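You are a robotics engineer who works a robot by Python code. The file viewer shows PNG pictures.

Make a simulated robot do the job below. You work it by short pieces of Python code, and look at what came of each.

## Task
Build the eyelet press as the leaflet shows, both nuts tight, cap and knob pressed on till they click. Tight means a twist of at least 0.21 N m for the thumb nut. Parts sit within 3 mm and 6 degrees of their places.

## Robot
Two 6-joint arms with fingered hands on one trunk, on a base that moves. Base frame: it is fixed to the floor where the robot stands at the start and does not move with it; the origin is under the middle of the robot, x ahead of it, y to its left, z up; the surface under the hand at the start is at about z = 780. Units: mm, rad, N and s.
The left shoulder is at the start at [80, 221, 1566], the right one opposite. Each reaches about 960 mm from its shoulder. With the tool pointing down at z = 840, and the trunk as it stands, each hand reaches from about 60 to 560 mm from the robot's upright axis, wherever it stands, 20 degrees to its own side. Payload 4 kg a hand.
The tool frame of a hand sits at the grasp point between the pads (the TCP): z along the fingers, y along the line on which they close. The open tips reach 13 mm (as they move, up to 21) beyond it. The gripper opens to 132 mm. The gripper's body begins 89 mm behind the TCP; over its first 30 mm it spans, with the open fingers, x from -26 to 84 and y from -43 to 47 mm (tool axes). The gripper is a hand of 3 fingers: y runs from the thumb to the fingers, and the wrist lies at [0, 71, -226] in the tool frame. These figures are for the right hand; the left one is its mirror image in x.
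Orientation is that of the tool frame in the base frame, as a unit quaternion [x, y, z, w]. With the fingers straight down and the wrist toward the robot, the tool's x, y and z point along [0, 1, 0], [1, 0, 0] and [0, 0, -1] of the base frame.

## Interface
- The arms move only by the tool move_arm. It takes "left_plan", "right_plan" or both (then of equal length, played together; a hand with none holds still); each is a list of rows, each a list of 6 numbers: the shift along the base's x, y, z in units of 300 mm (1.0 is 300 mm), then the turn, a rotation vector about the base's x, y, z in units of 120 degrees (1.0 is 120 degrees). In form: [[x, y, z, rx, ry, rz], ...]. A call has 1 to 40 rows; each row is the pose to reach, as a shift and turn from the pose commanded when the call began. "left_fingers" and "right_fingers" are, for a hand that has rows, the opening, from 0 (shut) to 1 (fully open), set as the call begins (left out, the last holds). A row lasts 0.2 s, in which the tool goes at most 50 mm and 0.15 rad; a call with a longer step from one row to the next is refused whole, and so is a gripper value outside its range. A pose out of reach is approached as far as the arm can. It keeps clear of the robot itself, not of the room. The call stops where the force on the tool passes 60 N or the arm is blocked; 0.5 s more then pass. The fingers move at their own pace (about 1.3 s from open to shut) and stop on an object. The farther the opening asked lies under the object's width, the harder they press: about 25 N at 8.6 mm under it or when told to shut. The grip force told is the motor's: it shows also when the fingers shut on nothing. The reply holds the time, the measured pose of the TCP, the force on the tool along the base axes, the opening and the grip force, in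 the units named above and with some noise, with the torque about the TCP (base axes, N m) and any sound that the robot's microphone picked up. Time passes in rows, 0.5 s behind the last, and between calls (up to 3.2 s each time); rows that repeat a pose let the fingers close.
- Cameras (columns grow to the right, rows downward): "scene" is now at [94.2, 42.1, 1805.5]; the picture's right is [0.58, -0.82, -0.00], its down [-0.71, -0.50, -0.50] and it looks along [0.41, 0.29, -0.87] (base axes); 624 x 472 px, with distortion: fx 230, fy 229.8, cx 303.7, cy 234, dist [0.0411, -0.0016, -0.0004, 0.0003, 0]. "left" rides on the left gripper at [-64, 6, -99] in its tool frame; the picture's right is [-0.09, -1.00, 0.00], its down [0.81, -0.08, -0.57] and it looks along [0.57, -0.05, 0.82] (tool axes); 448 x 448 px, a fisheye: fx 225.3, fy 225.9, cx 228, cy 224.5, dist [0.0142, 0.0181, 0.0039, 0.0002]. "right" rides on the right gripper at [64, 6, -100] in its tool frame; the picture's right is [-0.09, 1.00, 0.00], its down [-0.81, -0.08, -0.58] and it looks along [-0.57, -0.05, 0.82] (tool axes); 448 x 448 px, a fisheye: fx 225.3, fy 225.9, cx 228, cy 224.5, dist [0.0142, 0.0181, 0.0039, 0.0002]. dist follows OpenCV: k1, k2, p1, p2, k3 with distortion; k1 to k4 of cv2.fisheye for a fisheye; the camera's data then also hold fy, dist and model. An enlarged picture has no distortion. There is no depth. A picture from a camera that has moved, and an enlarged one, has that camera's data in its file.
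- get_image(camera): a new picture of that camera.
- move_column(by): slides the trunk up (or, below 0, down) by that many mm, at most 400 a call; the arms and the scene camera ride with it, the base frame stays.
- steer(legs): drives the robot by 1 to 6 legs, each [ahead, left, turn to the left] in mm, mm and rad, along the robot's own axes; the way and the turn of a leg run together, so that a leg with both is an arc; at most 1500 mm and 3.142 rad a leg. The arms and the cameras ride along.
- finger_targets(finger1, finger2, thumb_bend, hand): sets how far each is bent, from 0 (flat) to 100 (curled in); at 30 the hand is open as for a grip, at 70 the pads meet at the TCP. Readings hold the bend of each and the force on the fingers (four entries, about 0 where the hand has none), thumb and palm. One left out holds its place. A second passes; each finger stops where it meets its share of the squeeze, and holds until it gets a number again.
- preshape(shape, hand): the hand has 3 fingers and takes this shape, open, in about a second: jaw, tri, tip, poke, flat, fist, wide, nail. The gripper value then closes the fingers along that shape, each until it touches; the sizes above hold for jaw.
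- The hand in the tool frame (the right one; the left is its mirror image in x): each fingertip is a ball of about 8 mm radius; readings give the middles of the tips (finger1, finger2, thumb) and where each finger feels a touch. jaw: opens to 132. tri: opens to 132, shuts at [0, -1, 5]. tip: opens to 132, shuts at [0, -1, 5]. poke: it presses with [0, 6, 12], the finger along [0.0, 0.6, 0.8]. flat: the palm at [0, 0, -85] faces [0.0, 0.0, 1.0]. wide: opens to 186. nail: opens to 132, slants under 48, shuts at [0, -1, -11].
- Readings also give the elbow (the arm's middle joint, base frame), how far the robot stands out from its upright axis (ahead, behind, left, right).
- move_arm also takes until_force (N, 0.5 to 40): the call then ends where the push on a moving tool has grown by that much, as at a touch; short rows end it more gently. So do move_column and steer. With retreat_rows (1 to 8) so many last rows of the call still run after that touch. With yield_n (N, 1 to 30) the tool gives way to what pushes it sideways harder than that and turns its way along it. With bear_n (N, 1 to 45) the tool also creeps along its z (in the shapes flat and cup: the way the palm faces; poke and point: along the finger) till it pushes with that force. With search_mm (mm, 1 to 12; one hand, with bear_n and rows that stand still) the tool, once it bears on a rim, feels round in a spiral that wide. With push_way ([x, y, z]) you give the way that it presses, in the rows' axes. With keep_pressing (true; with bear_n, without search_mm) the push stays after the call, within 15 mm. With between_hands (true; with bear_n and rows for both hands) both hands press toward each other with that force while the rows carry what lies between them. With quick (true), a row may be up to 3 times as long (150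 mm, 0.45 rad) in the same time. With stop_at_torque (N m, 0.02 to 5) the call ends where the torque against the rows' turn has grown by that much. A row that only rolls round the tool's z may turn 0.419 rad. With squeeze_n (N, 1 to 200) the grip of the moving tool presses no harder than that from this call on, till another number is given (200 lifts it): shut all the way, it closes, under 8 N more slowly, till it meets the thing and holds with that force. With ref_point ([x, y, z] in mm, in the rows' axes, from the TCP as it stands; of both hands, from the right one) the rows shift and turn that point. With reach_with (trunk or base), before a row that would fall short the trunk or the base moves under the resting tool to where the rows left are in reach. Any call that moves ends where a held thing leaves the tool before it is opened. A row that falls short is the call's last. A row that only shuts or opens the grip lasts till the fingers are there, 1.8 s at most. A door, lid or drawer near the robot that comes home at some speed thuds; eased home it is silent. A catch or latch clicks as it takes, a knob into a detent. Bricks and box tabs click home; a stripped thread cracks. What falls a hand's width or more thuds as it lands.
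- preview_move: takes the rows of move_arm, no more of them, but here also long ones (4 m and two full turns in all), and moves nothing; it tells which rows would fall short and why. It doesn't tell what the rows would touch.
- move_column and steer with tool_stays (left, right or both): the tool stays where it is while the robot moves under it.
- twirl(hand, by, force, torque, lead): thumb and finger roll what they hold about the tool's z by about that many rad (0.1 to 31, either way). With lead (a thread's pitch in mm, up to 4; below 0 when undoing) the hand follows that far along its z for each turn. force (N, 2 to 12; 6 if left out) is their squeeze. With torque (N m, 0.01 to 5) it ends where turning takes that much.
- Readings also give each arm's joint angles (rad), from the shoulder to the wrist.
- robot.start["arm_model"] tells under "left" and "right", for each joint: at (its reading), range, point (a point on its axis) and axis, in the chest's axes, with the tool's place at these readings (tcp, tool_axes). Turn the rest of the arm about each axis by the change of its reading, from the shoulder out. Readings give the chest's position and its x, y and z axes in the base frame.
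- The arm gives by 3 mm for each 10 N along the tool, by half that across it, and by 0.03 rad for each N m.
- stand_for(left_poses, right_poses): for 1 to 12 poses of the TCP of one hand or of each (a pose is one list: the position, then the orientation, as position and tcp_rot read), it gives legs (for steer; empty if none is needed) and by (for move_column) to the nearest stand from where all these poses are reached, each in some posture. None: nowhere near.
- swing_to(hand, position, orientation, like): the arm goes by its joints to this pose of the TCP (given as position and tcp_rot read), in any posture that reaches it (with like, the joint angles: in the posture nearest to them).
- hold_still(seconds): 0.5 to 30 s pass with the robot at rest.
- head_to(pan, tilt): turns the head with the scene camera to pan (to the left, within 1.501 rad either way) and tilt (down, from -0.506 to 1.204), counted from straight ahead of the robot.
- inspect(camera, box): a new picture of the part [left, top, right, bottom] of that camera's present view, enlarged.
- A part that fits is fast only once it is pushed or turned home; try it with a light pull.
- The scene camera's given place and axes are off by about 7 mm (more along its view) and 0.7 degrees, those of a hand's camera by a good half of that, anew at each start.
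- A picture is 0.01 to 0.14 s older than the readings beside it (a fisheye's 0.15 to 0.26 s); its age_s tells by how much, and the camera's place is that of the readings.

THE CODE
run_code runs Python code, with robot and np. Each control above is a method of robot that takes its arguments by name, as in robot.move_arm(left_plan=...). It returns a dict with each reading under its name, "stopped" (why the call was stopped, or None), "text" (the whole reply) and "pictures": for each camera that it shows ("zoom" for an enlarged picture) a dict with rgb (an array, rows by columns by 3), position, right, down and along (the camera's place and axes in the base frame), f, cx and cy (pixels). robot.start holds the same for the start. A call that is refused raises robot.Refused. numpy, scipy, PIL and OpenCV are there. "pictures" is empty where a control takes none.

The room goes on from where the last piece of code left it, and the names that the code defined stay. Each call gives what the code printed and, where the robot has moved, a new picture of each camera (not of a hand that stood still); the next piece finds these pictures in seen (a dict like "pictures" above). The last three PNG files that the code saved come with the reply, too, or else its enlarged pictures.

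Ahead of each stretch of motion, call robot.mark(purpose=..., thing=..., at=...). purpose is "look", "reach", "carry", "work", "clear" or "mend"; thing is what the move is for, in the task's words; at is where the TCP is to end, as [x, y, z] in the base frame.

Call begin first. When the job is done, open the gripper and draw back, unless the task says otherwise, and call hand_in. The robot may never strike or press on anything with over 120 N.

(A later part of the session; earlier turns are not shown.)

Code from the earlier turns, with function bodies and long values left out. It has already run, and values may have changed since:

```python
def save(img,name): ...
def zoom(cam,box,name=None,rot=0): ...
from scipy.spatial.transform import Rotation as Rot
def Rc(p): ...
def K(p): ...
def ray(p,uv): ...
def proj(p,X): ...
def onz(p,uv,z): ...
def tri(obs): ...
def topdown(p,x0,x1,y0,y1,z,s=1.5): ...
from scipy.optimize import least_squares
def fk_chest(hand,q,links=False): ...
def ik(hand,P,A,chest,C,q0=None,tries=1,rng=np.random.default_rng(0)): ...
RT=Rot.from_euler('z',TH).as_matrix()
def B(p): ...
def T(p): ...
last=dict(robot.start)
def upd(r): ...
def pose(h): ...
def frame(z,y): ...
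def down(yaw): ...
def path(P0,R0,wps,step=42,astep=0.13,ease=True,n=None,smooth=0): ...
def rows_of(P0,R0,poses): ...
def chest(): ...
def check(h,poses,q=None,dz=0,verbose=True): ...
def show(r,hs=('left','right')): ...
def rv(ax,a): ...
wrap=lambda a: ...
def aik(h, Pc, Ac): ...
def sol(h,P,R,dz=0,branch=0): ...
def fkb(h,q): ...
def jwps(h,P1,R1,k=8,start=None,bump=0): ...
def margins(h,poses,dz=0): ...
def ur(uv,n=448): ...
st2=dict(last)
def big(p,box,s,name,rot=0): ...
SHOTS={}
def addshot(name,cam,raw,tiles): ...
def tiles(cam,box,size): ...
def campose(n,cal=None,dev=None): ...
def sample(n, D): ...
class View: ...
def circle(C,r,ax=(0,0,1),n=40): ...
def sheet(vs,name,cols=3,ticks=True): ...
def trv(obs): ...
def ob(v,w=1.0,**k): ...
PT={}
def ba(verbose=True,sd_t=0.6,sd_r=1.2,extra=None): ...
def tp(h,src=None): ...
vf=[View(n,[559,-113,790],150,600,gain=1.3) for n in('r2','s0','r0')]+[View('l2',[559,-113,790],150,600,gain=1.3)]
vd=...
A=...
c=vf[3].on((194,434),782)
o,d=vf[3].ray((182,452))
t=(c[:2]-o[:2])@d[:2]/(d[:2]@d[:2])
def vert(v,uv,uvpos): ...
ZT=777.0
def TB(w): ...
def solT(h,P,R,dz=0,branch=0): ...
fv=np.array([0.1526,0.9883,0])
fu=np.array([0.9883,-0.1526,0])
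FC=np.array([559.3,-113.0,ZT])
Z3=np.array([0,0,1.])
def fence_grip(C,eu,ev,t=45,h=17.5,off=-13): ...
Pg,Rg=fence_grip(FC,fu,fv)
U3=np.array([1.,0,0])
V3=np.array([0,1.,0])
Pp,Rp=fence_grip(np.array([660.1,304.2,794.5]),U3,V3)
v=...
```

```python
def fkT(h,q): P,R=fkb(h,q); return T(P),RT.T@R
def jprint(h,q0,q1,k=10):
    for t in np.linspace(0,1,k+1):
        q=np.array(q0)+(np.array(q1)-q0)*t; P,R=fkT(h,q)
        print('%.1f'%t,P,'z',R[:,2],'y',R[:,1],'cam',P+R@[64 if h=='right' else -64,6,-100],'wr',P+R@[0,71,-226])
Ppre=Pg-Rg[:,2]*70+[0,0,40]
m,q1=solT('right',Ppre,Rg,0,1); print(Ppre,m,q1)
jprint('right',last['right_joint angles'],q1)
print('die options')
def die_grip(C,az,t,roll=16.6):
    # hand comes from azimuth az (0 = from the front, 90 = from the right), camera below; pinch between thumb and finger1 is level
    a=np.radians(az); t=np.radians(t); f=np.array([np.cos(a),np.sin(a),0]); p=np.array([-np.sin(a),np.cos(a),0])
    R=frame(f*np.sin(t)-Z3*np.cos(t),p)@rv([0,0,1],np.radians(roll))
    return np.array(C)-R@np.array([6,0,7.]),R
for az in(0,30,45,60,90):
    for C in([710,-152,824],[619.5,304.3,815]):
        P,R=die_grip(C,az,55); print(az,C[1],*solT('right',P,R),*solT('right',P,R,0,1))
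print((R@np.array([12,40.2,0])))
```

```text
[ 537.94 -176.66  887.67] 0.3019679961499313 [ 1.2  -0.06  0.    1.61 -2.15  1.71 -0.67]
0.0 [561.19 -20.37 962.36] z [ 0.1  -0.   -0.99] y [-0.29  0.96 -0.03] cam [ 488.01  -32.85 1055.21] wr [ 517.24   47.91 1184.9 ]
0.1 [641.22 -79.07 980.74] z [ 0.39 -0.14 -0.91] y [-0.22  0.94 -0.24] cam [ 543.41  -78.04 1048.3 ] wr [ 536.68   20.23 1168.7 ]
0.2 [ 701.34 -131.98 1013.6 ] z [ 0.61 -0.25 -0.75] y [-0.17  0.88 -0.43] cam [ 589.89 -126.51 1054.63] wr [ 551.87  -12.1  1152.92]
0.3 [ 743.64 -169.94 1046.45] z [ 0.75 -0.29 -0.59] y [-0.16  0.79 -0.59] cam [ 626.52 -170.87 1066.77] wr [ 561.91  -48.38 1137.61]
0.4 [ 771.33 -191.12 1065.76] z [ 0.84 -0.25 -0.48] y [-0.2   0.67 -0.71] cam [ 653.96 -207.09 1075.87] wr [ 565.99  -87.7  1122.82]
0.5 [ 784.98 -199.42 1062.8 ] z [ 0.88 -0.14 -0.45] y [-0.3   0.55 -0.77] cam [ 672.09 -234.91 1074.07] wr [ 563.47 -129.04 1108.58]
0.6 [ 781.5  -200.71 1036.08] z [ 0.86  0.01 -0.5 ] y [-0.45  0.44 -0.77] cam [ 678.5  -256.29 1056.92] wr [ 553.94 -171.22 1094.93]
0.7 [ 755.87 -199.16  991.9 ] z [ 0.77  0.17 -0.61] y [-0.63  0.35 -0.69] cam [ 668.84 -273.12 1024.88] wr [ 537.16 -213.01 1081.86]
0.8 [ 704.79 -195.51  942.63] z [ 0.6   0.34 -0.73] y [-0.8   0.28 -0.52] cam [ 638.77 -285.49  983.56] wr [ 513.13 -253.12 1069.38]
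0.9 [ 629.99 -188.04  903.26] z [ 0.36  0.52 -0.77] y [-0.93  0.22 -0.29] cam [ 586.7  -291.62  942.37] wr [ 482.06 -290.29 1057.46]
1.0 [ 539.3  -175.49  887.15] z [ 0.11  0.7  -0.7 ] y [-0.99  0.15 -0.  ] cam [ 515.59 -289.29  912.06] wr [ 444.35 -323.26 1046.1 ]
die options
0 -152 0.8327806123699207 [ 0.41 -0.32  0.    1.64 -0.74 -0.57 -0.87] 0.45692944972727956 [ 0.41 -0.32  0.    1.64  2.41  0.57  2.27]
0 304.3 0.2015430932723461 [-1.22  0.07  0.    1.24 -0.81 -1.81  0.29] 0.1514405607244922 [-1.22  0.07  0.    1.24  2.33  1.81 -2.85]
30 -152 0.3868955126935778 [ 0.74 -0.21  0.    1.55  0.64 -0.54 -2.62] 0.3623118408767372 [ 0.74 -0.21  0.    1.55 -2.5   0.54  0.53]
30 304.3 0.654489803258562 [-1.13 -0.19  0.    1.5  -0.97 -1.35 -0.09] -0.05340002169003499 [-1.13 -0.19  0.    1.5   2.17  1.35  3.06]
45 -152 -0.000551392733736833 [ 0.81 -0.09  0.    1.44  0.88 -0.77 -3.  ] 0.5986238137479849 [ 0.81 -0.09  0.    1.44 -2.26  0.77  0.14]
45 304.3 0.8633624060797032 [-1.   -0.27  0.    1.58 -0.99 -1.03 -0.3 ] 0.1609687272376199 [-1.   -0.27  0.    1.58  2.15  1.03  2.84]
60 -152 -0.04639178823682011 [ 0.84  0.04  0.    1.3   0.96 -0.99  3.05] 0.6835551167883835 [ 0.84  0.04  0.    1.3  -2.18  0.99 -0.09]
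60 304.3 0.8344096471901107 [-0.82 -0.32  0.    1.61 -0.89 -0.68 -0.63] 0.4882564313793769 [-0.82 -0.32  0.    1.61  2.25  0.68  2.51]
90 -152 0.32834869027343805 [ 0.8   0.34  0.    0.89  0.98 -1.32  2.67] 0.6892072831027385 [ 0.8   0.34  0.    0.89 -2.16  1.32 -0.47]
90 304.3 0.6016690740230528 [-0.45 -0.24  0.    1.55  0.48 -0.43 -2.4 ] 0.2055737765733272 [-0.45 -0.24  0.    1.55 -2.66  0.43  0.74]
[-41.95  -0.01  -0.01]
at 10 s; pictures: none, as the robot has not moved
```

```python
q0=np.array(last['right_joint angles'])
def qf(t):
    s=np.full(7,t); s[0]=1-(1-t)**1.8
    q=q0+(q1-q0)*s; q[1]+=-0.28*np.sin(np.pi*t); q[3]+=0.12*np.sin(np.pi*t); return q
e0=tp('right')[0]-fkT('right',q0)[0]; e1=Ppre-fkT('right',q1)[0]
W=[]
for t in np.linspace(0,1,21)[1:]:
    P,R=fkT('right',qf(t)); P=P+e0*(1-t)+e1*t; W.append((P,R))
    if round(t*20)%2==0: print('%.1f'%t,P,'z',R[:,2],'y',R[:,1],'cam',P+R@[64,6,-100],'wr',P+R@[0,71,-226],qf(t))
W[-1]=(Ppre,Rg)
pr=path(*pose('right'),[TB(w) for w in W],astep=0.14); print(len(pr))
rows=rows_of(*pose('right'),pr)
print(robot.preview_move(right_plan=rows)['text'])
ext=[TB(w) for w in[(Pg,Rg),(Pg+[0,0,70],Rg),([580,150,870],Rp),([620,230,845],Rp),(Pp+[0,0,22],Rp),(Pp,Rp)]]
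print(robot.preview_move(right_plan=rows+rows_of(*pose('right'),ext))['text'])
```

```text
0.1 [ 597.04 -109.81  968.96] z [ 0.33 -0.18 -0.93] y [-0.14  0.96 -0.23] cam [ 503.28  -99.17 1041.27] wr [ 512.39   -1.07 1161.64] [ 0.05 -0.49  0.    2.3  -0.86 -1.33 -1.68]
0.2 [ 606.52 -181.45  986.95] z [ 0.48 -0.34 -0.81] y [-0.05  0.91 -0.41] cam [ 502.07 -157.25 1038.28] wr [ 494.32  -40.43 1140.71] [ 0.27 -0.53  0.    2.27 -1.01 -1.   -1.57]
0.3 [ 609.56 -226.36 1003.74] z [ 0.59 -0.42 -0.69] y [-0.03  0.84 -0.54] cam [ 498.76 -201.07 1038.62] wr [ 473.95  -71.25 1120.65] [ 0.47 -0.56  0.    2.22 -1.15 -0.66 -1.46]
0.4 [ 615.99 -246.13 1010.2 ] z [ 0.68 -0.42 -0.6 ] y [-0.09  0.77 -0.64] cam [ 500.93 -230.96 1035.97] wr [ 455.92  -97.22 1101.41] [ 0.65 -0.56  0.    2.16 -1.29 -0.32 -1.35]
0.5 [ 626.96 -247.03 1001.5 ] z [ 0.75 -0.33 -0.57] y [-0.21  0.7  -0.68] cam [ 510.61 -250.38 1025.68] wr [ 442.44 -122.92 1083.16] [ 0.8  -0.53  0.    2.1  -1.43  0.02 -1.24]
0.6 [ 636.97 -235.96  978.02] z [ 0.78 -0.17 -0.6 ] y [-0.38  0.64 -0.67] cam [ 524.7  -263.15 1006.09] wr [ 433.78 -152.39 1066.61] [ 0.93 -0.48  0.    2.02 -1.58  0.35 -1.12]
0.7 [ 637.81 -218.9   945.04] z [ 0.75  0.04 -0.66] y [-0.56  0.57 -0.59] cam [ 537.12 -272.17  979.  ] wr [ 429.29 -188.06 1053.13] [ 1.04 -0.4   0.    1.93 -1.72  0.69 -1.01]
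0.8 [ 622.38 -200.76  911.6 ] z [ 0.62  0.28 -0.73] y [-0.75  0.48 -0.45] cam [ 541.45 -279.21  949.37] wr [ 428.48 -230.26 1044.44] [ 1.12 -0.3   0.    1.83 -1.86  1.03 -0.9 ]
0.9 [ 587.85 -185.61  888.88] z [ 0.41  0.51 -0.76] y [-0.9   0.34 -0.25] cam [ 533.58 -285.19  924.52] wr [ 432.04 -277.1  1042.08] [ 1.17 -0.18  0.    1.72 -2.01  1.37 -0.79]
1.0 [ 537.94 -176.66  887.67] z [ 0.11  0.7  -0.7 ] y [-0.99  0.15 -0.  ] cam [ 514.23 -290.46  912.58] wr [ 442.99 -324.43 1046.62] [ 1.2  -0.06  0.    1.61 -2.15  1.71 -0.67]
21
right hand would fall short: row 5, 6, 7, 8, 9, 10, 11, 12, 13, 14, 15, 16, 17, 18, 19, 20, 21 (row 5: the arm would meet the robot's body; short by 22.0 mm and 0.07 rad; another posture of the arm reaches the last pose; with reach_with the robot looks for a place from which the rows are in reach)
right fingertips at the last pose, as now bent (base frame): [[494.0, -6.0, 877.0], [490.0, 10.0, 894.0], [638.0, 29.0, 886.0]]
right hand would fall short: row 5, 6, 7, 8, 9, 10, 11, 12, 13, 14, 15, 16, 17, 18, 19, 20, 21, 22, 23, 24, 25 (row 5: the arm would meet the robot's body; short by 22.0 mm and 0.07 rad; another posture of the arm reaches the last pose; with reach_with the robot looks for a place from which the rows are in reach)
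right fingertips at the last pose, as now bent (base frame): [[447.0, 458.0, 805.0], [441.0, 474.0, 822.0], [585.0, 515.0, 814.0]]
at 10 s; pictures: scene
```

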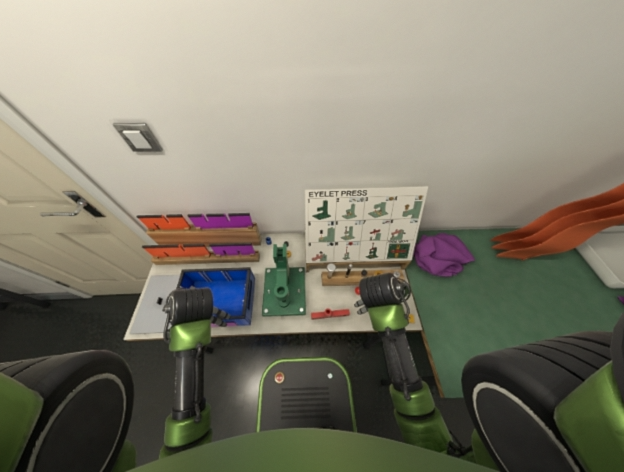

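```python
def mk(pw,b1,b3):
    def qf(t):
        s=np.full(7,t); s[0]=1-(1-t)**pw
        q=q0+(q1-q0)*s; q[1]+=b1*np.sin(np.pi*t); q[3]+=b3*np.sin(np.pi*t); return q
    W=[]
    for t in np.linspace(0,1,21)[1:]:
        P,R=fkT('right',qf(t)); W.append((P+e0*(1-t)+e1*t,R))
    W[-1]=(Ppre,Rg); return W
for pw,b1,b3 in[(1.8,0,0),(1.8,0.08,-0.05),(1.5,-0.06,0)]:
    W=mk(pw,b1,b3); print(np.array([w[0] for w in W[1::2]]).round().T)
    pr=path(*pose('right'),[TB(w) for w in W],astep=0.14); rows=rows_of(*pose('right'),pr); print(len(rows))
    print(robot.preview_move(right_plan=rows+rows_of(*pose('right'),ext))['text'].split('\n')[0])
```

```text
[[ 634.  673.  691.  701.  706.  704.  689.  656.  604.  538.]
 [-112. -200. -268. -310. -328. -326. -305. -270. -224. -177.]
 [ 979. 1012. 1045. 1065. 1062. 1035.  992.  943.  903.  888.]]
23
right hand would fall short: row 26, 27, 28, 29 (row 26: the arm would meet the robot's body; short by 134.0 mm and 0.07 rad; another posture of the arm reaches the last pose; with reach_with the robot looks for a place from which the rows are in reach)
[[ 644.  691.  714.  724.  727.  722.  703.  665.  609.  538.]
 [-112. -205. -279. -327. -350. -350. -328. -288. -235. -177.]
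 [ 981. 1017. 1054. 1077. 1076. 1049. 1002.  950.  907.  888.]]
24
right hand would fall short: row 27, 28, 29, 30 (row 27: the arm would meet the robot's body; short by 133.0 mm and 0.07 rad; another posture of the arm reaches the last pose; with reach_with the robot looks for a place from which the rows are in reach)
[[ 630.  670.  693.  708.  716.  714.  696.  660.  605.  538.]
 [-100. -173. -228. -261. -274. -273. -259. -237. -208. -177.]
 [ 973.  999. 1023. 1037. 1032. 1008.  970.  929.  898.  888.]]
22
right hand would fall short: row 25, 26, 27, 28 (row 25: the arm would meet the robot's body; short by 132.0 mm and 0.07 rad; another posture of the arm reaches the last pose; with reach_with the robot looks for a place from which the rows are in reach)
at 10 s; pictures: scene
```

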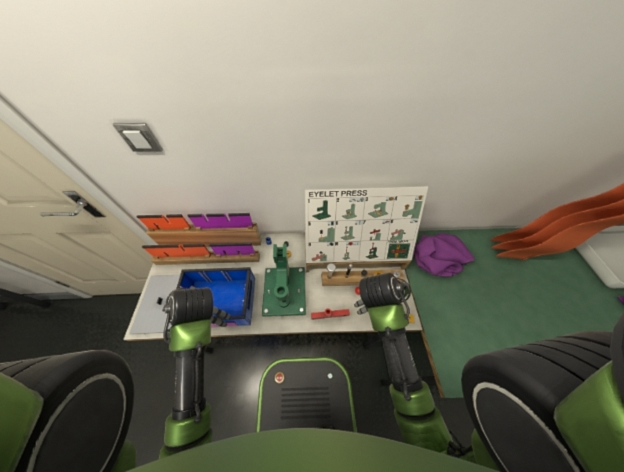

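```python
W=mk(1.8,0,0); pr=path(*pose('right'),[TB(w) for w in W],astep=0.14); rows=rows_of(*pose('right'),pr)
def Rz(d): return rv([0,0,1],np.radians(d))
for a,u in[(0,600),(10,590),(20,580),(30,580)]:
    wp=[(Pg,Rg),(Pg+[0,0,40],Rg),([u-10,-80,865],Rz(a*.5)@Rp),([u,-20,875],Rz(a)@Rp),([u,40,875],Rz(a)@Rp),([u,100,875],Rz(a)@Rp),([u+10,160,870],Rz(a*.7)@Rp),([620,220,850],Rz(a*.3)@Rp),(Pp+[0,0,22],Rp),(Pp,Rp)]
    print(a,u,[round(solT('right',*w,0,1)[0],2) for w in wp],[round(solT('right',*w,0,1)[1][1],2) for w in wp])
    print(robot.preview_move(right_plan=rows+rows_of(*pose('right'),[TB(w) for w in wp]))['text'].split('\n')[0])
```

```text
0 600 [np.float64(0.51), np.float64(0.45), np.float64(0.48), np.float64(0.6), np.float64(0.71), np.float64(0.68), np.float64(0.6), np.float64(0.48), np.float64(0.25), np.float64(0.32)] [np.float64(-0.11), np.float64(-0.14), np.float64(-0.14), np.float64(-0.24), np.float64(-0.33), np.float64(-0.4), np.float64(-0.39), np.float64(-0.34), np.float64(-0.21), np.float64(-0.19)]
right hand would fall short: row 29 (row 29: the arm would meet the robot's body; short by 6.0 mm and 0.0 rad; another posture of the arm reaches the last pose; with reach_with the robot looks for a place from which the rows are in reach)
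10 590 [np.float64(0.51), np.float64(0.45), np.float64(0.4), np.float64(0.46), np.float64(0.61), np.float64(0.71), np.float64(0.65), np.float64(0.53), np.float64(0.25), np.float64(0.32)] [np.float64(-0.11), np.float64(-0.14), np.float64(-0.12), np.float64(-0.19), np.float64(-0.28), np.float64(-0.34), np.float64(-0.37), np.float64(-0.32), np.float64(-0.21), np.float64(-0.19)]
every row is in reach
20 580 [np.float64(0.51), np.float64(0.45), np.float64(0.33), np.float64(0.34), np.float64(0.48), np.float64(0.65), np.float64(0.69), np.float64(0.57), np.float64(0.25), np.float64(0.32)] [np.float64(-0.11), np.float64(-0.14), np.float64(-0.11), np.float64(-0.14), np.float64(-0.22), np.float64(-0.29), np.float64(-0.34), np.float64(-0.3), np.float64(-0.21), np.float64(-0.19)]
every row is in reach
30 580 [np.float64(0.51), np.float64(0.45), np.float64(0.28), np.float64(0.24), np.float64(0.37), np.float64(0.52), np.float64(0.7), np.float64(0.6), np.float64(0.25), np.float64(0.32)] [np.float64(-0.11), np.float64(-0.14), np.float64(-0.07), np.float64(-0.07), np.float64(-0.15), np.float64(-0.21), np.float64(-0.28), np.float64(-0.28), np.float64(-0.21), np.float64(-0.19)]
every row is in reach
at 10 s; pictures: scene
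```

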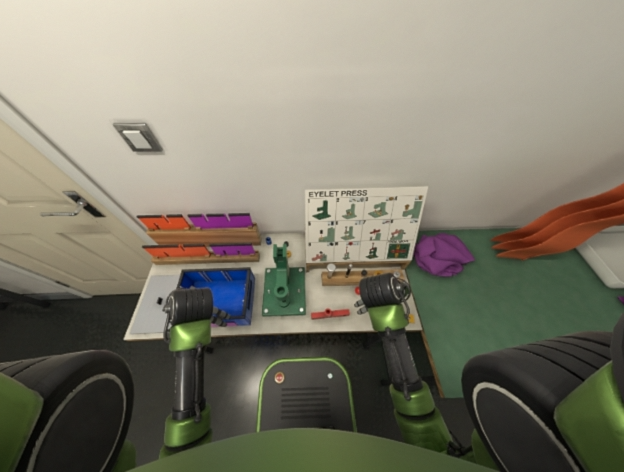

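```python
def mark(p,thing,at): robot.mark(purpose=p,thing=thing,at=[float(x) for x in B(at)])
mark('reach','fence',Ppre)
r=upd(robot.move_arm(right_plan=rows,right_fingers=0.19)); show(r); print(r['right_fingertips'],r['right_bend'],Ppre)
```

```text
t 15.6 stopped None
left T [543.82 530.41 980.4 ] y [-0.4  -0.92 -0.04] z [ 0.1  0.  -1. ] F [0.26 0.12 0.1 ] M [ 0.03  0.02 -0.01] open 131.9 grip 0.0 q [ 0.08 -0.53  0.    2.44 -0.6  -1.46 -2.11]
right T [ 537.09 -177.68  887.9 ] y [-0.99  0.15  0.  ] z [ 0.1   0.7  -0.71] F [-0.26 -0.12  1.1 ] M [ 0.02  0.   -0.01] open 25.0 grip 0.3 q [ 1.21 -0.06  0.    1.63 -2.15  1.72 -0.68]
  | right joints allow a turn about the tool's z of: [1.047, -0.524]
  | chest position: [146.4, 294.4, 1465.9]
[[11.9, 19.5, 5.0], [-11.6, 19.9, 4.5], [0.0, -21.0, 4.1]] [63.0, 63.0, 62.0] [ 537.94 -176.66  887.67]
at 16 s; pictures: scene, right
```

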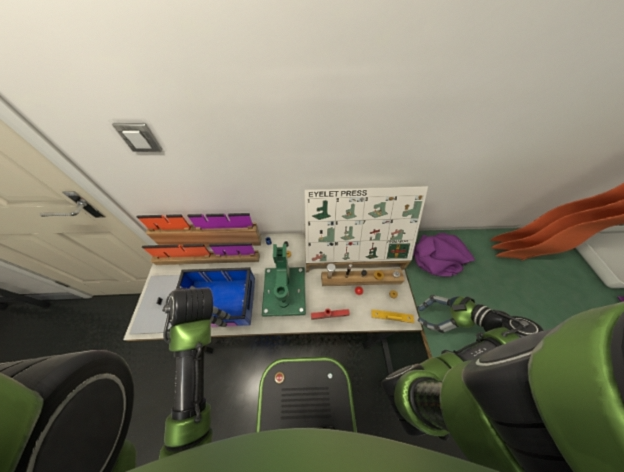

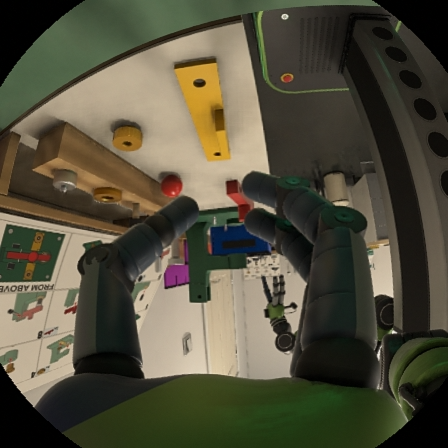

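```python
def shot(name,cam,pts=(),size=None,raw=None):
    # a shot with enlarged tiles round the given table-frame points
    raw=raw or robot.get_image(camera=cam)['pictures'][cam]
    SHOTS[name]=dict(cam=cam,raw=raw,tiles=[],st=dict(last)); more(name,pts,size); return name
def more(name,pts,size=None):
    s=SHOTS[name]; cam=s['cam']; raw=s['raw']; size=size or (79 if cam=='scene' else 76)
    W,H=(624,472) if cam=='scene' else (448,448); sx,sy=(size*624/472,size) if cam=='scene' else (size,size)
    for X in pts:
        o,R=campose(name); c=R@(np.array(X,float)-o); q=dict(raw); q['position']=np.zeros(3); q['right'],q['down'],q['along']=np.eye(3)
        uv=proj(q,c); x=np.clip(uv[0]-sx/2,0,W-sx); y=np.clip(uv[1]-sy/2,0,H-sy)
        try: s['tiles'].append(zoom(cam,[x,y,x+sx,y+sy]))
        except robot.Refused as e: print(e)
P,R=tp('right'); tips=[P+R@np.array(t) for t in last['right_fingertips']]
shot('r3','right',[PT['fL'],PT['fR'],[548,-112,800],PT['nut1'],PT['die'],PT['bush'],PT['knob'],[700,282,950],tips[0],tips[1],tips[2]])
shot('s3','scene',[[560,-120,790],P-R[:,2]*50,[700,-120,820],P-R[:,2]*140])
v1=View('r3',[600,-120,790],200,600,up=[0,0,1],gain=1.3); v2=View('r3',[700,290,930],300,600,up=[0,0,1],gain=1.5); v3=View('r3',[710,-120,825],120,600,up=[0,0,1],gain=1.3); v4=View('s3',P-R[:,2]*20+[20,20,0],300,600,gain=1.3)
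for v in(v1,v2,v3,v4): v.cross([PT[k] for k in('fL','fR','nut1','die','bush','knob','hR','kRf','kRb','kRfb','boss','pin')])
v4.cross(tips,(0,255,255))
sheet([v1,v2,v3,v4],'a.png',2)
vs=[]
for k in (0,1,2):
    X=tips[k]; v=View('r3',X,50,400,up=[0,0,1],gain=1.6); o,_=campose('r3'); v.circ(X,8,X-o).cross(X); vs.append(v)
sheet(vs,'b.png')
```

```text
at 16 s; pictures: a.png, b.png
```

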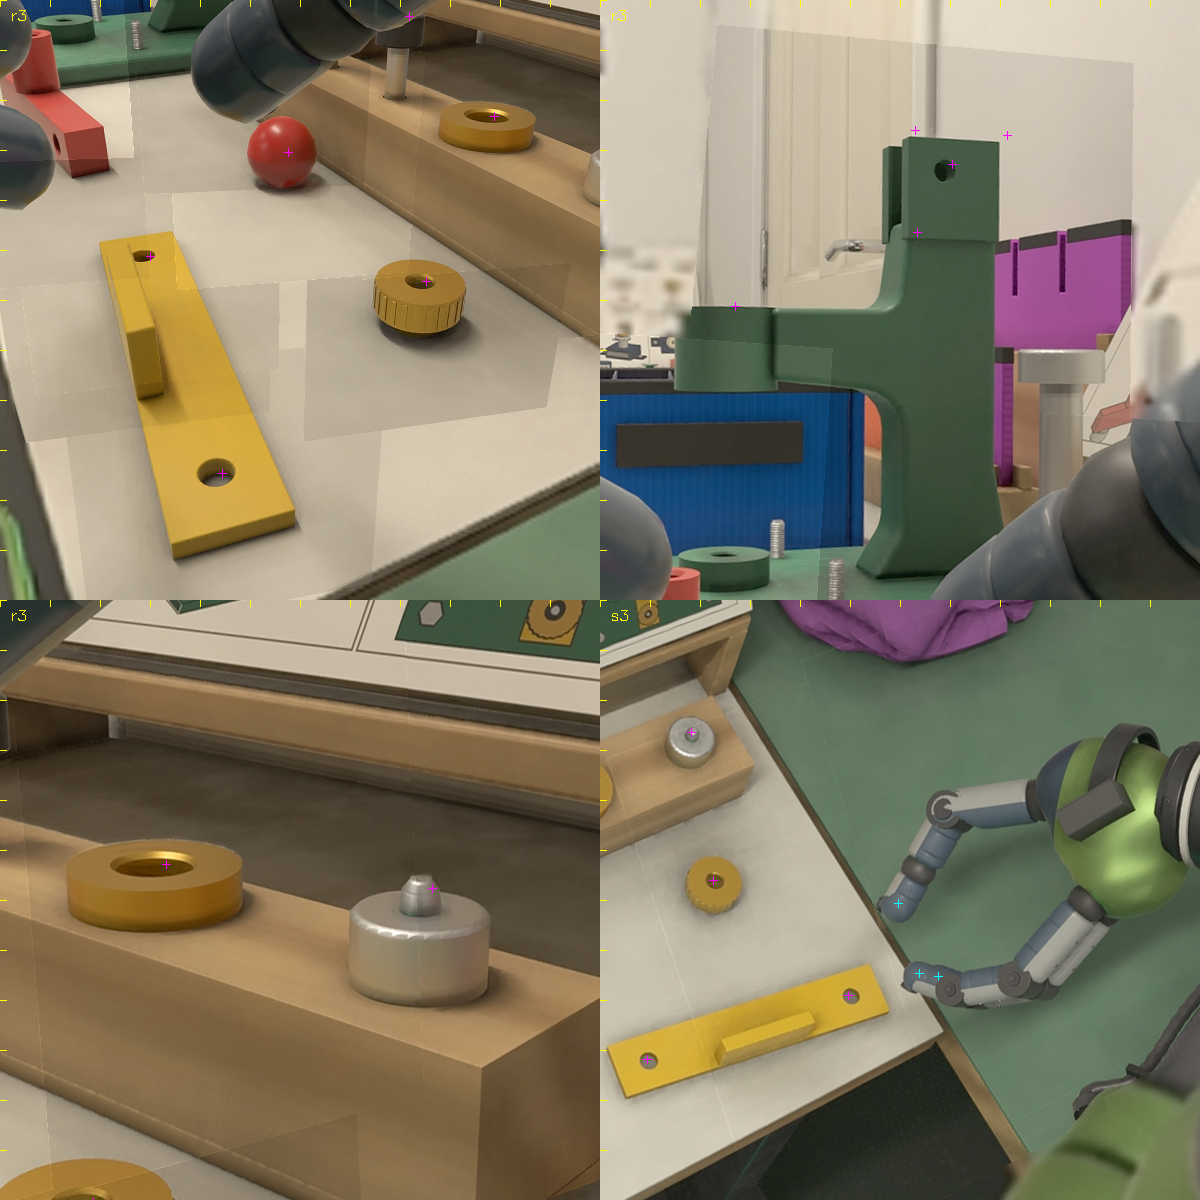

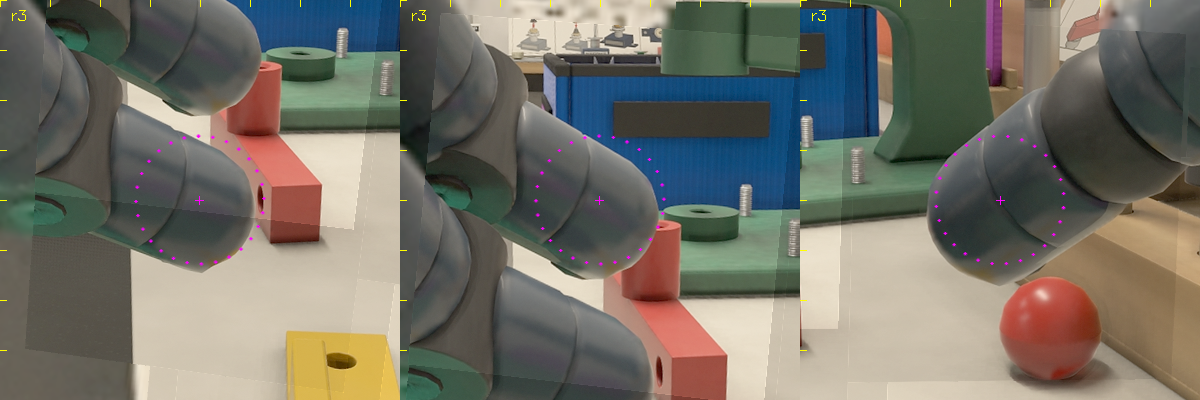

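```python
ob(v1,fL=(143,256),fR=(216,472),nut1=(420,281),knob=(282,152),bush=(487,116))
ob(v2,hR=(345,170),kRf=(308,137),kRb=(399,142),kRfb=(309,238),studL=(178,521),studR=(237,561),seat=(124,554))
ob(v4,fL=(49,460),fR=(251,395),nut1=(114,281),die=(92,133))
ba()
P0,R0=tp('right',robot.start); P3,R3=tp('right',SHOTS['s3']['st']); P2,R2=tp('right',st2)
h1=View('s0',P0-R0[:,2]*110,300,600,gain=1.4); h2=View('s3',P3-R3[:,2]*110,300,600,gain=1.4)
for v,(P,R) in((h1,(P0,R0)),(h2,(P3,R3))):
    for z in(-89,-119): v.line([P+R@[x,y,z] for x,y in[(-26,-43),(26,-43),(26,47),(-26,47)]],closed=True)
    v.cross([P,P+R@[64,6,-100],P+R@[0,71,-226]],(0,255,255))
sheet([h1,h2],'a.png')
```

```text
rms 0.74 worst [('r2', 'kRf', np.float64(2.9)), ('l2', 'die', np.float64(1.9)), ('r2', 'studL', np.float64(1.8)), ('s1', 'ram', np.float64(1.8)), ('r2', 'kLf', np.float64(1.7))]
scene [ 0.49  2.62  2.7  -9.08 17.3  12.36] +- [2.37 2.21 2.26 2.29 2.48 2.1 ]
left [-2.6   0.52 -1.15  1.14  1.   -0.79] +- [1.3  1.26 1.43 2.6  2.03 1.86]
right [ 4.71  0.78 -2.03 -1.52  5.38  1.26] +- [0.85 1.23 1.13 2.04 2.34 1.9 ]
l0 [ 0.21  0.48 -0.87 -0.2  -0.98 -0.83]
l1 [-0.85  0.72 -0.12  3.53  1.37  2.58]
l2 [ 0.01 -0.27  0.21 -0.61 -0.03 -0.42]
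r0 [ 0.55  0.63 -0.6   0.13 -0.87 -0.06]
r2 [ 0.48 -0.31  0.15 -1.22 -0.69 -0.38]
r3 [-0.4   0.19 -0.05  1.05  1.31  0.47]
s0 [0.05 0.21 0.24 0.93 0.18 0.48]
s1 [ 0.04  0.37 -0.37  0.77  0.23  0.12]
s2 [ 0.06 -0.02  0.02 -0.23 -0.08  0.25]
s3 [-0.07 -0.07  0.03 -0.37  0.24 -0.18]
bBR [751.14 235.2  801.87] +- [2.   0.99 3.54]
bFL [585.73 372.14 799.17] +- [1.1  1.13 1.77]
bFR [586.25 235.49 797.84] +- [0.88 0.92 1.64]
boss [618.86 304.14 927.03] +- [0.97 0.94 1.51]
bush [709.04 -82.88 827.08] +- [0.71 0.73 1.35]
cap [888.46 299.79 796.62] +- [1.47 1.03 2.  ]
die [ 709.35 -152.42  836.57] +- [0.82 0.85 1.63]
fL [567.73 -54.45 784.08] +- [0.63 0.74 1.31]
fR [ 549.64 -173.16  783.99] +- [0.71 0.84 1.32]
hLi [725.16 315.09 998.49] +- [1.67 1.09 1.86]
hR [724.49 282.26 998.52] +- [1.06 1.02 1.54]
kLb [ 753.12  325.93 1015.16] +- [1.39 1.04 1.81]
kLf [ 705.17  325.57 1014.53] +- [1.1  0.99 1.57]
kRb [ 754.14  282.33 1014.52] +- [1.04 0.93 1.54]
kRf [ 705.09  282.67 1014.4 ] +- [1.02 0.96 1.57]
kRfb [705.74 282.33 963.79] +- [0.99 0.98 1.53]
knob [656.81   0.47 793.  ] +- [0.64 0.71 1.35]
lball [794.5   38.44 937.75] +- [0.87 0.76 1.47]
levBT [581.98  52.99 802.16] +- [0.7  0.75 1.45]
lknob [793.61 -48.26 937.14] +- [0.91 0.79 1.49]
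nut1 [ 640.32 -135.01  795.13] +- [0.68 0.75 1.32]
nut2 [835.36 291.44 794.92] +- [1.32 0.99 1.92]
pin [710.41 -17.37 854.57] +- [0.74 0.7  1.47]
ram [710.14 118.23 909.41] +- [0.98 0.78 1.59]
rod [709.76  47.9  921.79] +- [0.76 0.71 1.41]
seat [618.32 303.75 807.77] +- [0.96 1.09 1.58]
sock [566.82 137.31 832.17] +- [0.73 0.83 1.44]
spring [901.27 381.03 814.76] +- [1.86 1.17 2.13]
studL [659.15 364.11 813.51] +- [0.98 0.96 1.57]
studR [659.19 243.46 813.41] +- [0.87 0.88 1.51]
at 16 s; pictures: a.png
```

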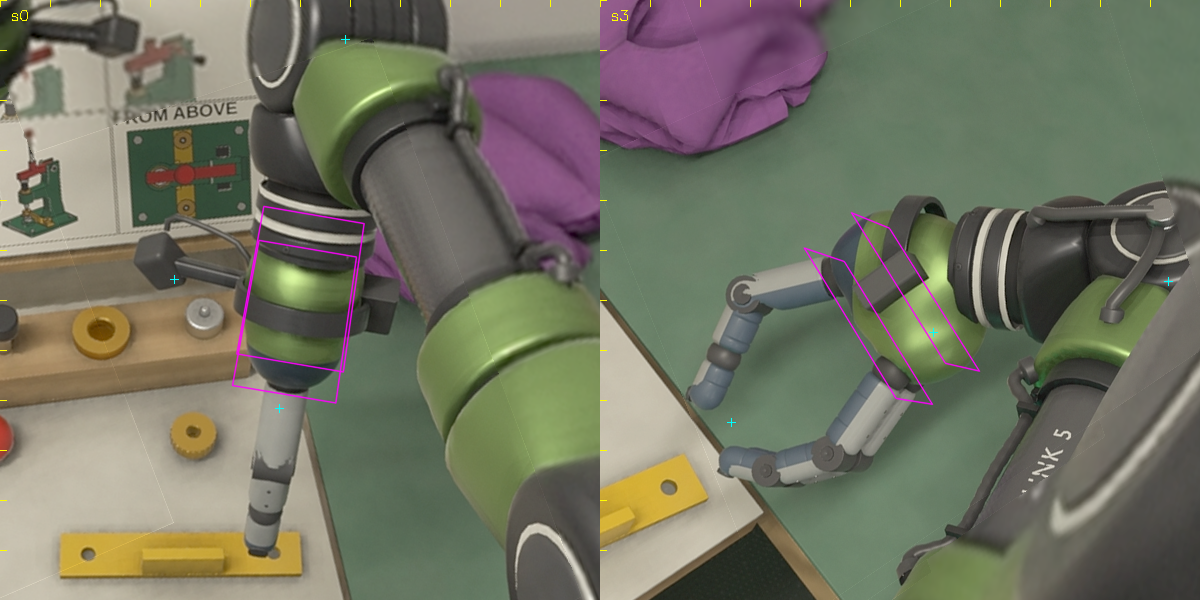

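```python
def go(h,wps,fingers=None,hold=0,n=None,step=42,astep=0.13,ease=True,smooth=0,quiet=False,**kw):
    P0,R0=pose(h); ps=path(P0,R0,[TB(w) for w in wps],step=step,astep=astep,ease=ease,n=n,smooth=smooth); ps+= [ps[-1]]*hold
    a={h+'_plan':rows_of(P0,R0,ps)}
    if fingers is not None: a[h+'_fingers']=float(fingers)
    r=upd(robot.move_arm(**a,**kw))
    if not quiet: show(r,(h,))
    return r
def rel(h,d,n=1,fingers=None,hold=0,quiet=False,**kw):
    d=B(d); rows=[list(map(float,np.r_[d*(i+1)/n/300,0,0,0])) for i in range(n)]; rows+=[rows[-1]]*hold
    a={h+'_plan':rows}
    if fingers is not None: a[h+'_fingers']=float(fingers)
    r=upd(robot.move_arm(**a,**kw))
    if not quiet: show(r,(h,))
    return r
def tipsT(h): P,R=tp(h); return np.array([P+R@np.array(t) for t in last[h+'_fingertips']])
ZT=779.; fv=np.array([0.1507,0.9886,0]); fu=np.array([0.9886,-0.1507,0]); FC=np.array([558.7,-113.8,ZT])
Pg,Rg=fence_grip(FC,fu,fv); mark('reach','fence',Pg)
r=go('right',[(Pg-fv*12+[0,0,30],Rg),(Pg+[0,0,4],Rg)],step=30,smooth=1); print(tipsT('right'))
r=rel('right',[0,0,-9],9,until_force=2.0); print(tipsT('right'),r['right_finger forces'])
```

```text
t 17.3 stopped None
right T [ 544.63 -127.    804.9 ] y [-0.99  0.15 -0.  ] z [ 0.11  0.7  -0.71] F [-0.24  0.51  0.8 ] M [ 0.01 -0.    0.  ] open 25.0 grip 0.0 q [ 1.13 -0.12  0.    1.43 -2.15  1.52 -0.85]
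  | right joints allow a turn about the tool's z of: [1.047, -0.873]
  | chest position: [146.3, 294.5, 1465.9]
[[ 524.67 -128.88  792.86]
 [ 526.63 -112.77  809.87]
 [ 565.84 -127.26  802.09]]
t 18.9 stopped stopped in row 5 (right hand): the force on the tool changed by as much as was asked; the commanded pose now lies on the row's line, as far along as the tool got
right T [ 546.03 -127.81  801.9 ] y [-0.99  0.15 -0.  ] z [ 0.11  0.7  -0.71] F [0.23 0.34 0.  ] M [0.01 0.03 0.03] open 25.0 grip 0.1 q [ 1.13 -0.12  0.    1.42 -2.15  1.51 -0.86]
  | right joints allow a turn about the tool's z of: [1.047, -0.873]
  | chest position: [146.6, 294.5, 1465.8]
  | stopped in row 5 (right hand): the force on the tool changed by as much as was asked; the commanded pose now lies on the row's line, as far along as the tool got
[[ 526.08 -129.68  789.85]
 [ 528.06 -113.56  806.85]
 [ 567.24 -128.12  799.1 ]] [0.5, 0.0, 0.1, 0.0, 0.0, 0.0]
at 19 s; pictures: scene, right
```

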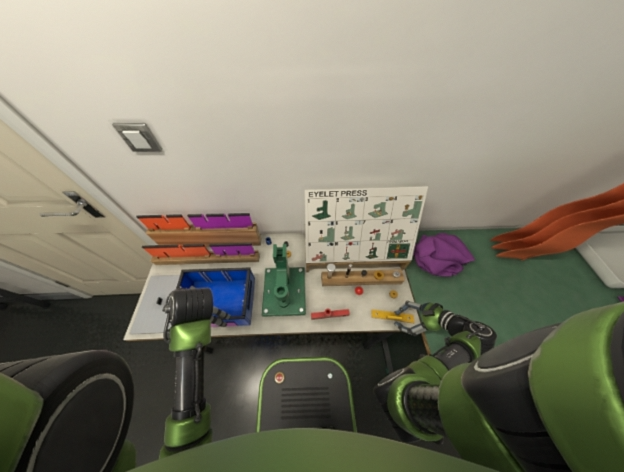

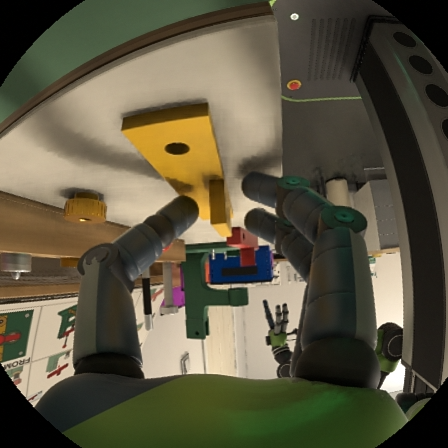

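```python
P,R=tp('right'); shot('r4','right',[P,PT['fR']])
v=View('r4',P+[0,0,-3],70,700,up=[0,0,1],gain=1.4); o,_=campose('r4')
for X in tipsT('right'): v.cross(X).circ(X,8,X-o)
def boxlines(v,C,e1,e2,e3,lo,hi,col=(0,255,255)):
    c=lambda a,b,d: np.array(C)+a*e1+b*e2+d*e3
    for z in(lo[2],hi[2]): v.line([c(lo[0],lo[1],z),c(hi[0],lo[1],z),c(hi[0],hi[1],z),c(lo[0],hi[1],z)],col,True)
boxlines(v,FC,fu,fv,Z3,(-14.4,-25.5,5),(-7.4,25.5,28.4))
v2=View('r4',PT['fR'],70,700,up=[0,0,1],gain=1.4); v2.circ(PT['fR'],4.5); boxlines(v2,FC,fu,fv,Z3,(-15,-78,0),(15,78,5))
sheet([v,v2],'a.png')
rs=[robot.get_image(camera='right')['pictures']['right']['position'] for i in range(2)]; print(rs)
```

```text
[array([572.6, -54.9, 826.7]), array([572.6, -54.9, 826.7])]
at 19 s; pictures: a.png
```

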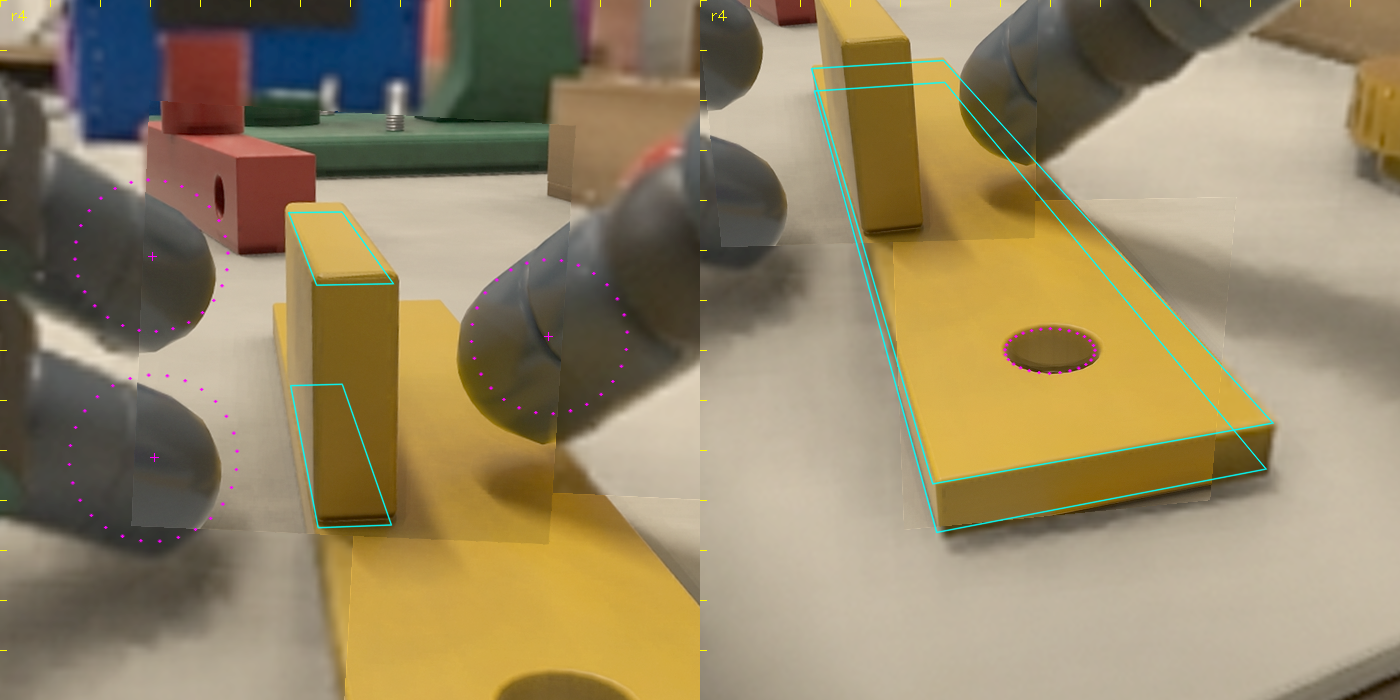

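```python
mark('reach','fence',tp('right')[0])
r=rel('right',[0,0,0.4],1,fingers=0,hold=3,squeeze_n=25); print(r['right_fingertips'],r['right_finger forces'],[k for k in r if 'touch' in k])
Pgrip,Rgrip=tp('right')
if not r['stopped'] and 3<r['right_opening']<10:
    mark('carry','fence',Pgrip+[20,30,65])
    r=go('right',[(Pgrip+[0,0,25],Rgrip),(Pgrip+[20,30,65],Rz(8)@Rgrip)],step=25,hold=1,smooth=1); print(r['right_fingertips'],r['right_finger forces'])
```

```text
t 21.6 stopped None
right T [ 545.89 -127.02  802.6 ] y [-0.99  0.15 -0.  ] z [ 0.11  0.7  -0.71] F [0.16 0.16 0.  ] M [ 0.01 -0.    0.02] open 4.4 grip 25.2 q [ 1.13 -0.12  0.    1.42 -2.15  1.52 -0.86]
  | right joints allow a turn about the tool's z of: [1.047, -0.873]
  | chest position: [146.6, 294.4, 1465.8]
[[12.7, 7.9, 4.4], [-12.4, 9.6, 4.9], [-0.5, -9.8, 2.8]] [12.4, 12.1, 0.0, 0.0, 24.3, 0.0] ['right_touch']
t 23.4 stopped None
right T [565.46 -98.09 868.2 ] y [-1.    0.01 -0.01] z [ 0.01  0.71 -0.7 ] F [-0.18  0.38 -3.7 ] M [-0.03  0.05 -0.01] open 4.5 grip 24.9 q [ 0.99 -0.15  0.    1.65 -2.14  1.62 -0.69]
  | right joints allow a turn about the tool's z of: [1.047, -0.698]
  | chest position: [146.6, 294.5, 1465.8]
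[[12.7, 7.9, 4.4], [-12.4, 9.6, 4.9], [-0.5, -9.8, 2.8]] [12.6, 11.9, 0.0, 0.1, 24.3, 0.1]
at 23 s; pictures: scene, right
```

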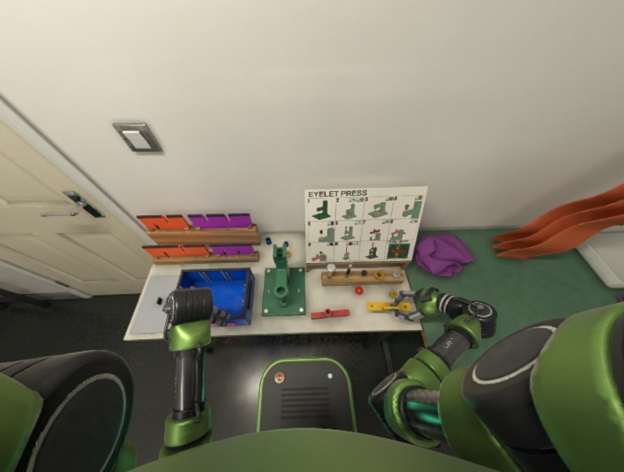

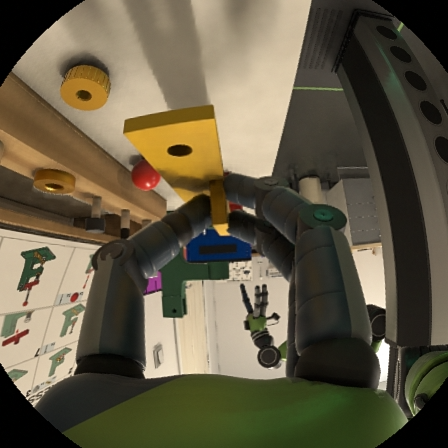

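```python
print(last['right_touch'])
Fo=Rgrip.T@(FC-Pgrip); FR_=Rgrip.T@np.c_[fu,fv,Z3]     # fence frame in the tool frame
def fence_now(): P,R=tp('right'); return P+R@Fo, R@FR_
C,A=fence_now(); hL=C+A@[0,60,5]; hR_=C+A@[0,-60,5]
shot('r5','right',[C+A@[-10,0,20],hR_,C+A@[15,-78,2],C+A@[-15,-78,2]]); shot('s5','scene',[C])
def drawfence(v,C,A):
    boxlines(v,C,*A.T,(-14.4,-25.5,5),(-7.4,25.5,29.2)); boxlines(v,C,*A.T,(-15,-78,0),(15,78,5))
    for s in(60,-60): v.circ(C+A@[0,s,5],4.5,A[:,2])
    return v
va=View('r5',C+A@[0,-50,10],90,700,up=[0,0,1],gain=1.3); vb=View('s5',C,190,700,gain=1.3)
sheet([drawfence(va,C,A),drawfence(vb,C,A)],'a.png')
```

```text
[[11.8, 3.7, 4.7], [-10.5, 3.8, 5.1], [-0.2, -3.3, 3.2]]
at 23 s; pictures: a.png
```

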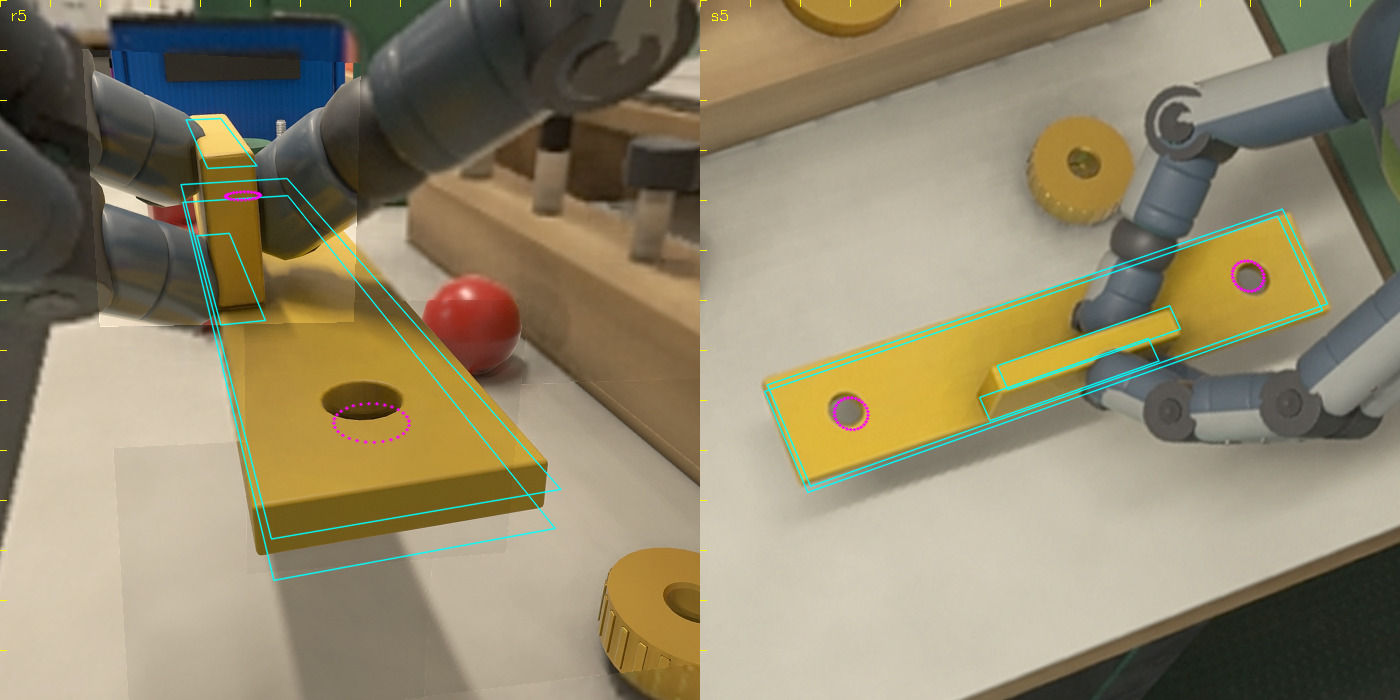

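```python
def fitpose(obs,C,A,prior=(5,.1)):
    # obs: (view, model point, pixel, sigma in mm)
    def res(x):
        A2=Rot.from_rotvec(x[3:]).as_matrix()@A; out=[]
        for v,m,uv,s in obs:
            X=C+x[:3]+A2@np.array(m,float); o,_=campose(v.n); out+=list((v.pr(X)[0]-uv)*np.linalg.norm(X-o)/v.f/s)
        return np.r_[out,x[:3]/prior[0],x[3:]/prior[1]]
    s=least_squares(res,np.zeros(6)); print('shift',s.x[:3],'turn deg',np.degrees(s.x[3:]),'res',np.abs(s.fun[:-6]).max().round(1),'+-',np.sqrt(np.diag(np.linalg.inv(s.jac.T@s.jac)))*[1,1,1,57,57,57])
    return C+s.x[:3],Rot.from_rotvec(s.x[3:]).as_matrix()@A
o=[(va,(-15,-78,5),(253,507),.3),(va,(15,-78,5),(547,461),.3),(va,(-15,-78,0),(259,555),.3),(va,(15,-78,0),(544,505),.3),(va,(0,-60,5),(362,400),.2),
   (va,(-14.4,-25.5,5),(218,308),.4),(va,(-7.4,-25.5,5),(265,303),.4),(va,(-14.4,-25.5,29.2),(197,158),.5),(va,(-7.4,-25.5,29.2),(252,151),.5),
   (vb,(0,60,5),(146,409),.6),(vb,(0,-60,5),(551,278),.6),(vb,(15,78,5),(62,383),1),(vb,(-15,78,5),(103,483),1),(vb,(-15,-78,5),(630,309),1),(vb,(15,-78,5),(590,212),1)]
C2,A2=fitpose(o,C,A); P,R=tp('right'); Fo=R.T@(C2-P); FR_=R.T@A2; print(A2)
va.ov=va.im.copy(); vb.ov=vb.im.copy(); sheet([drawfence(va,C2,A2),drawfence(vb,C2,A2)],'a.png')
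def fence_tool(C,A=np.eye(3)): R=A@FR_.T; return np.array(C)-R@Fo,R
PC=np.array([659.2,303.8,796.0])
print(fence_tool(PC), solT('right',*fence_tool(PC+[0,0,22]),0,1))
```

```text
shift [0.28 0.75 1.63] turn deg [-0.97 -0.76 -1.14] res 1.5 +- [0.22 0.29 0.34 0.36 0.5  0.2 ]
[[ 1.    0.03 -0.02]
 [-0.03  1.    0.02]
 [ 0.02 -0.01  1.  ]]
(array([648.87, 287.47, 817.85]), array([[ 0.01, -1.  , -0.02],
       [-0.69, -0.02,  0.72],
       [-0.72,  0.01, -0.69]])) (np.float64(0.3239837218698143), array([-0.4 , -0.2 ,  0.  ,  1.6 , -2.54,  0.51,  0.3 ]))
at 23 s; pictures: a.png
```

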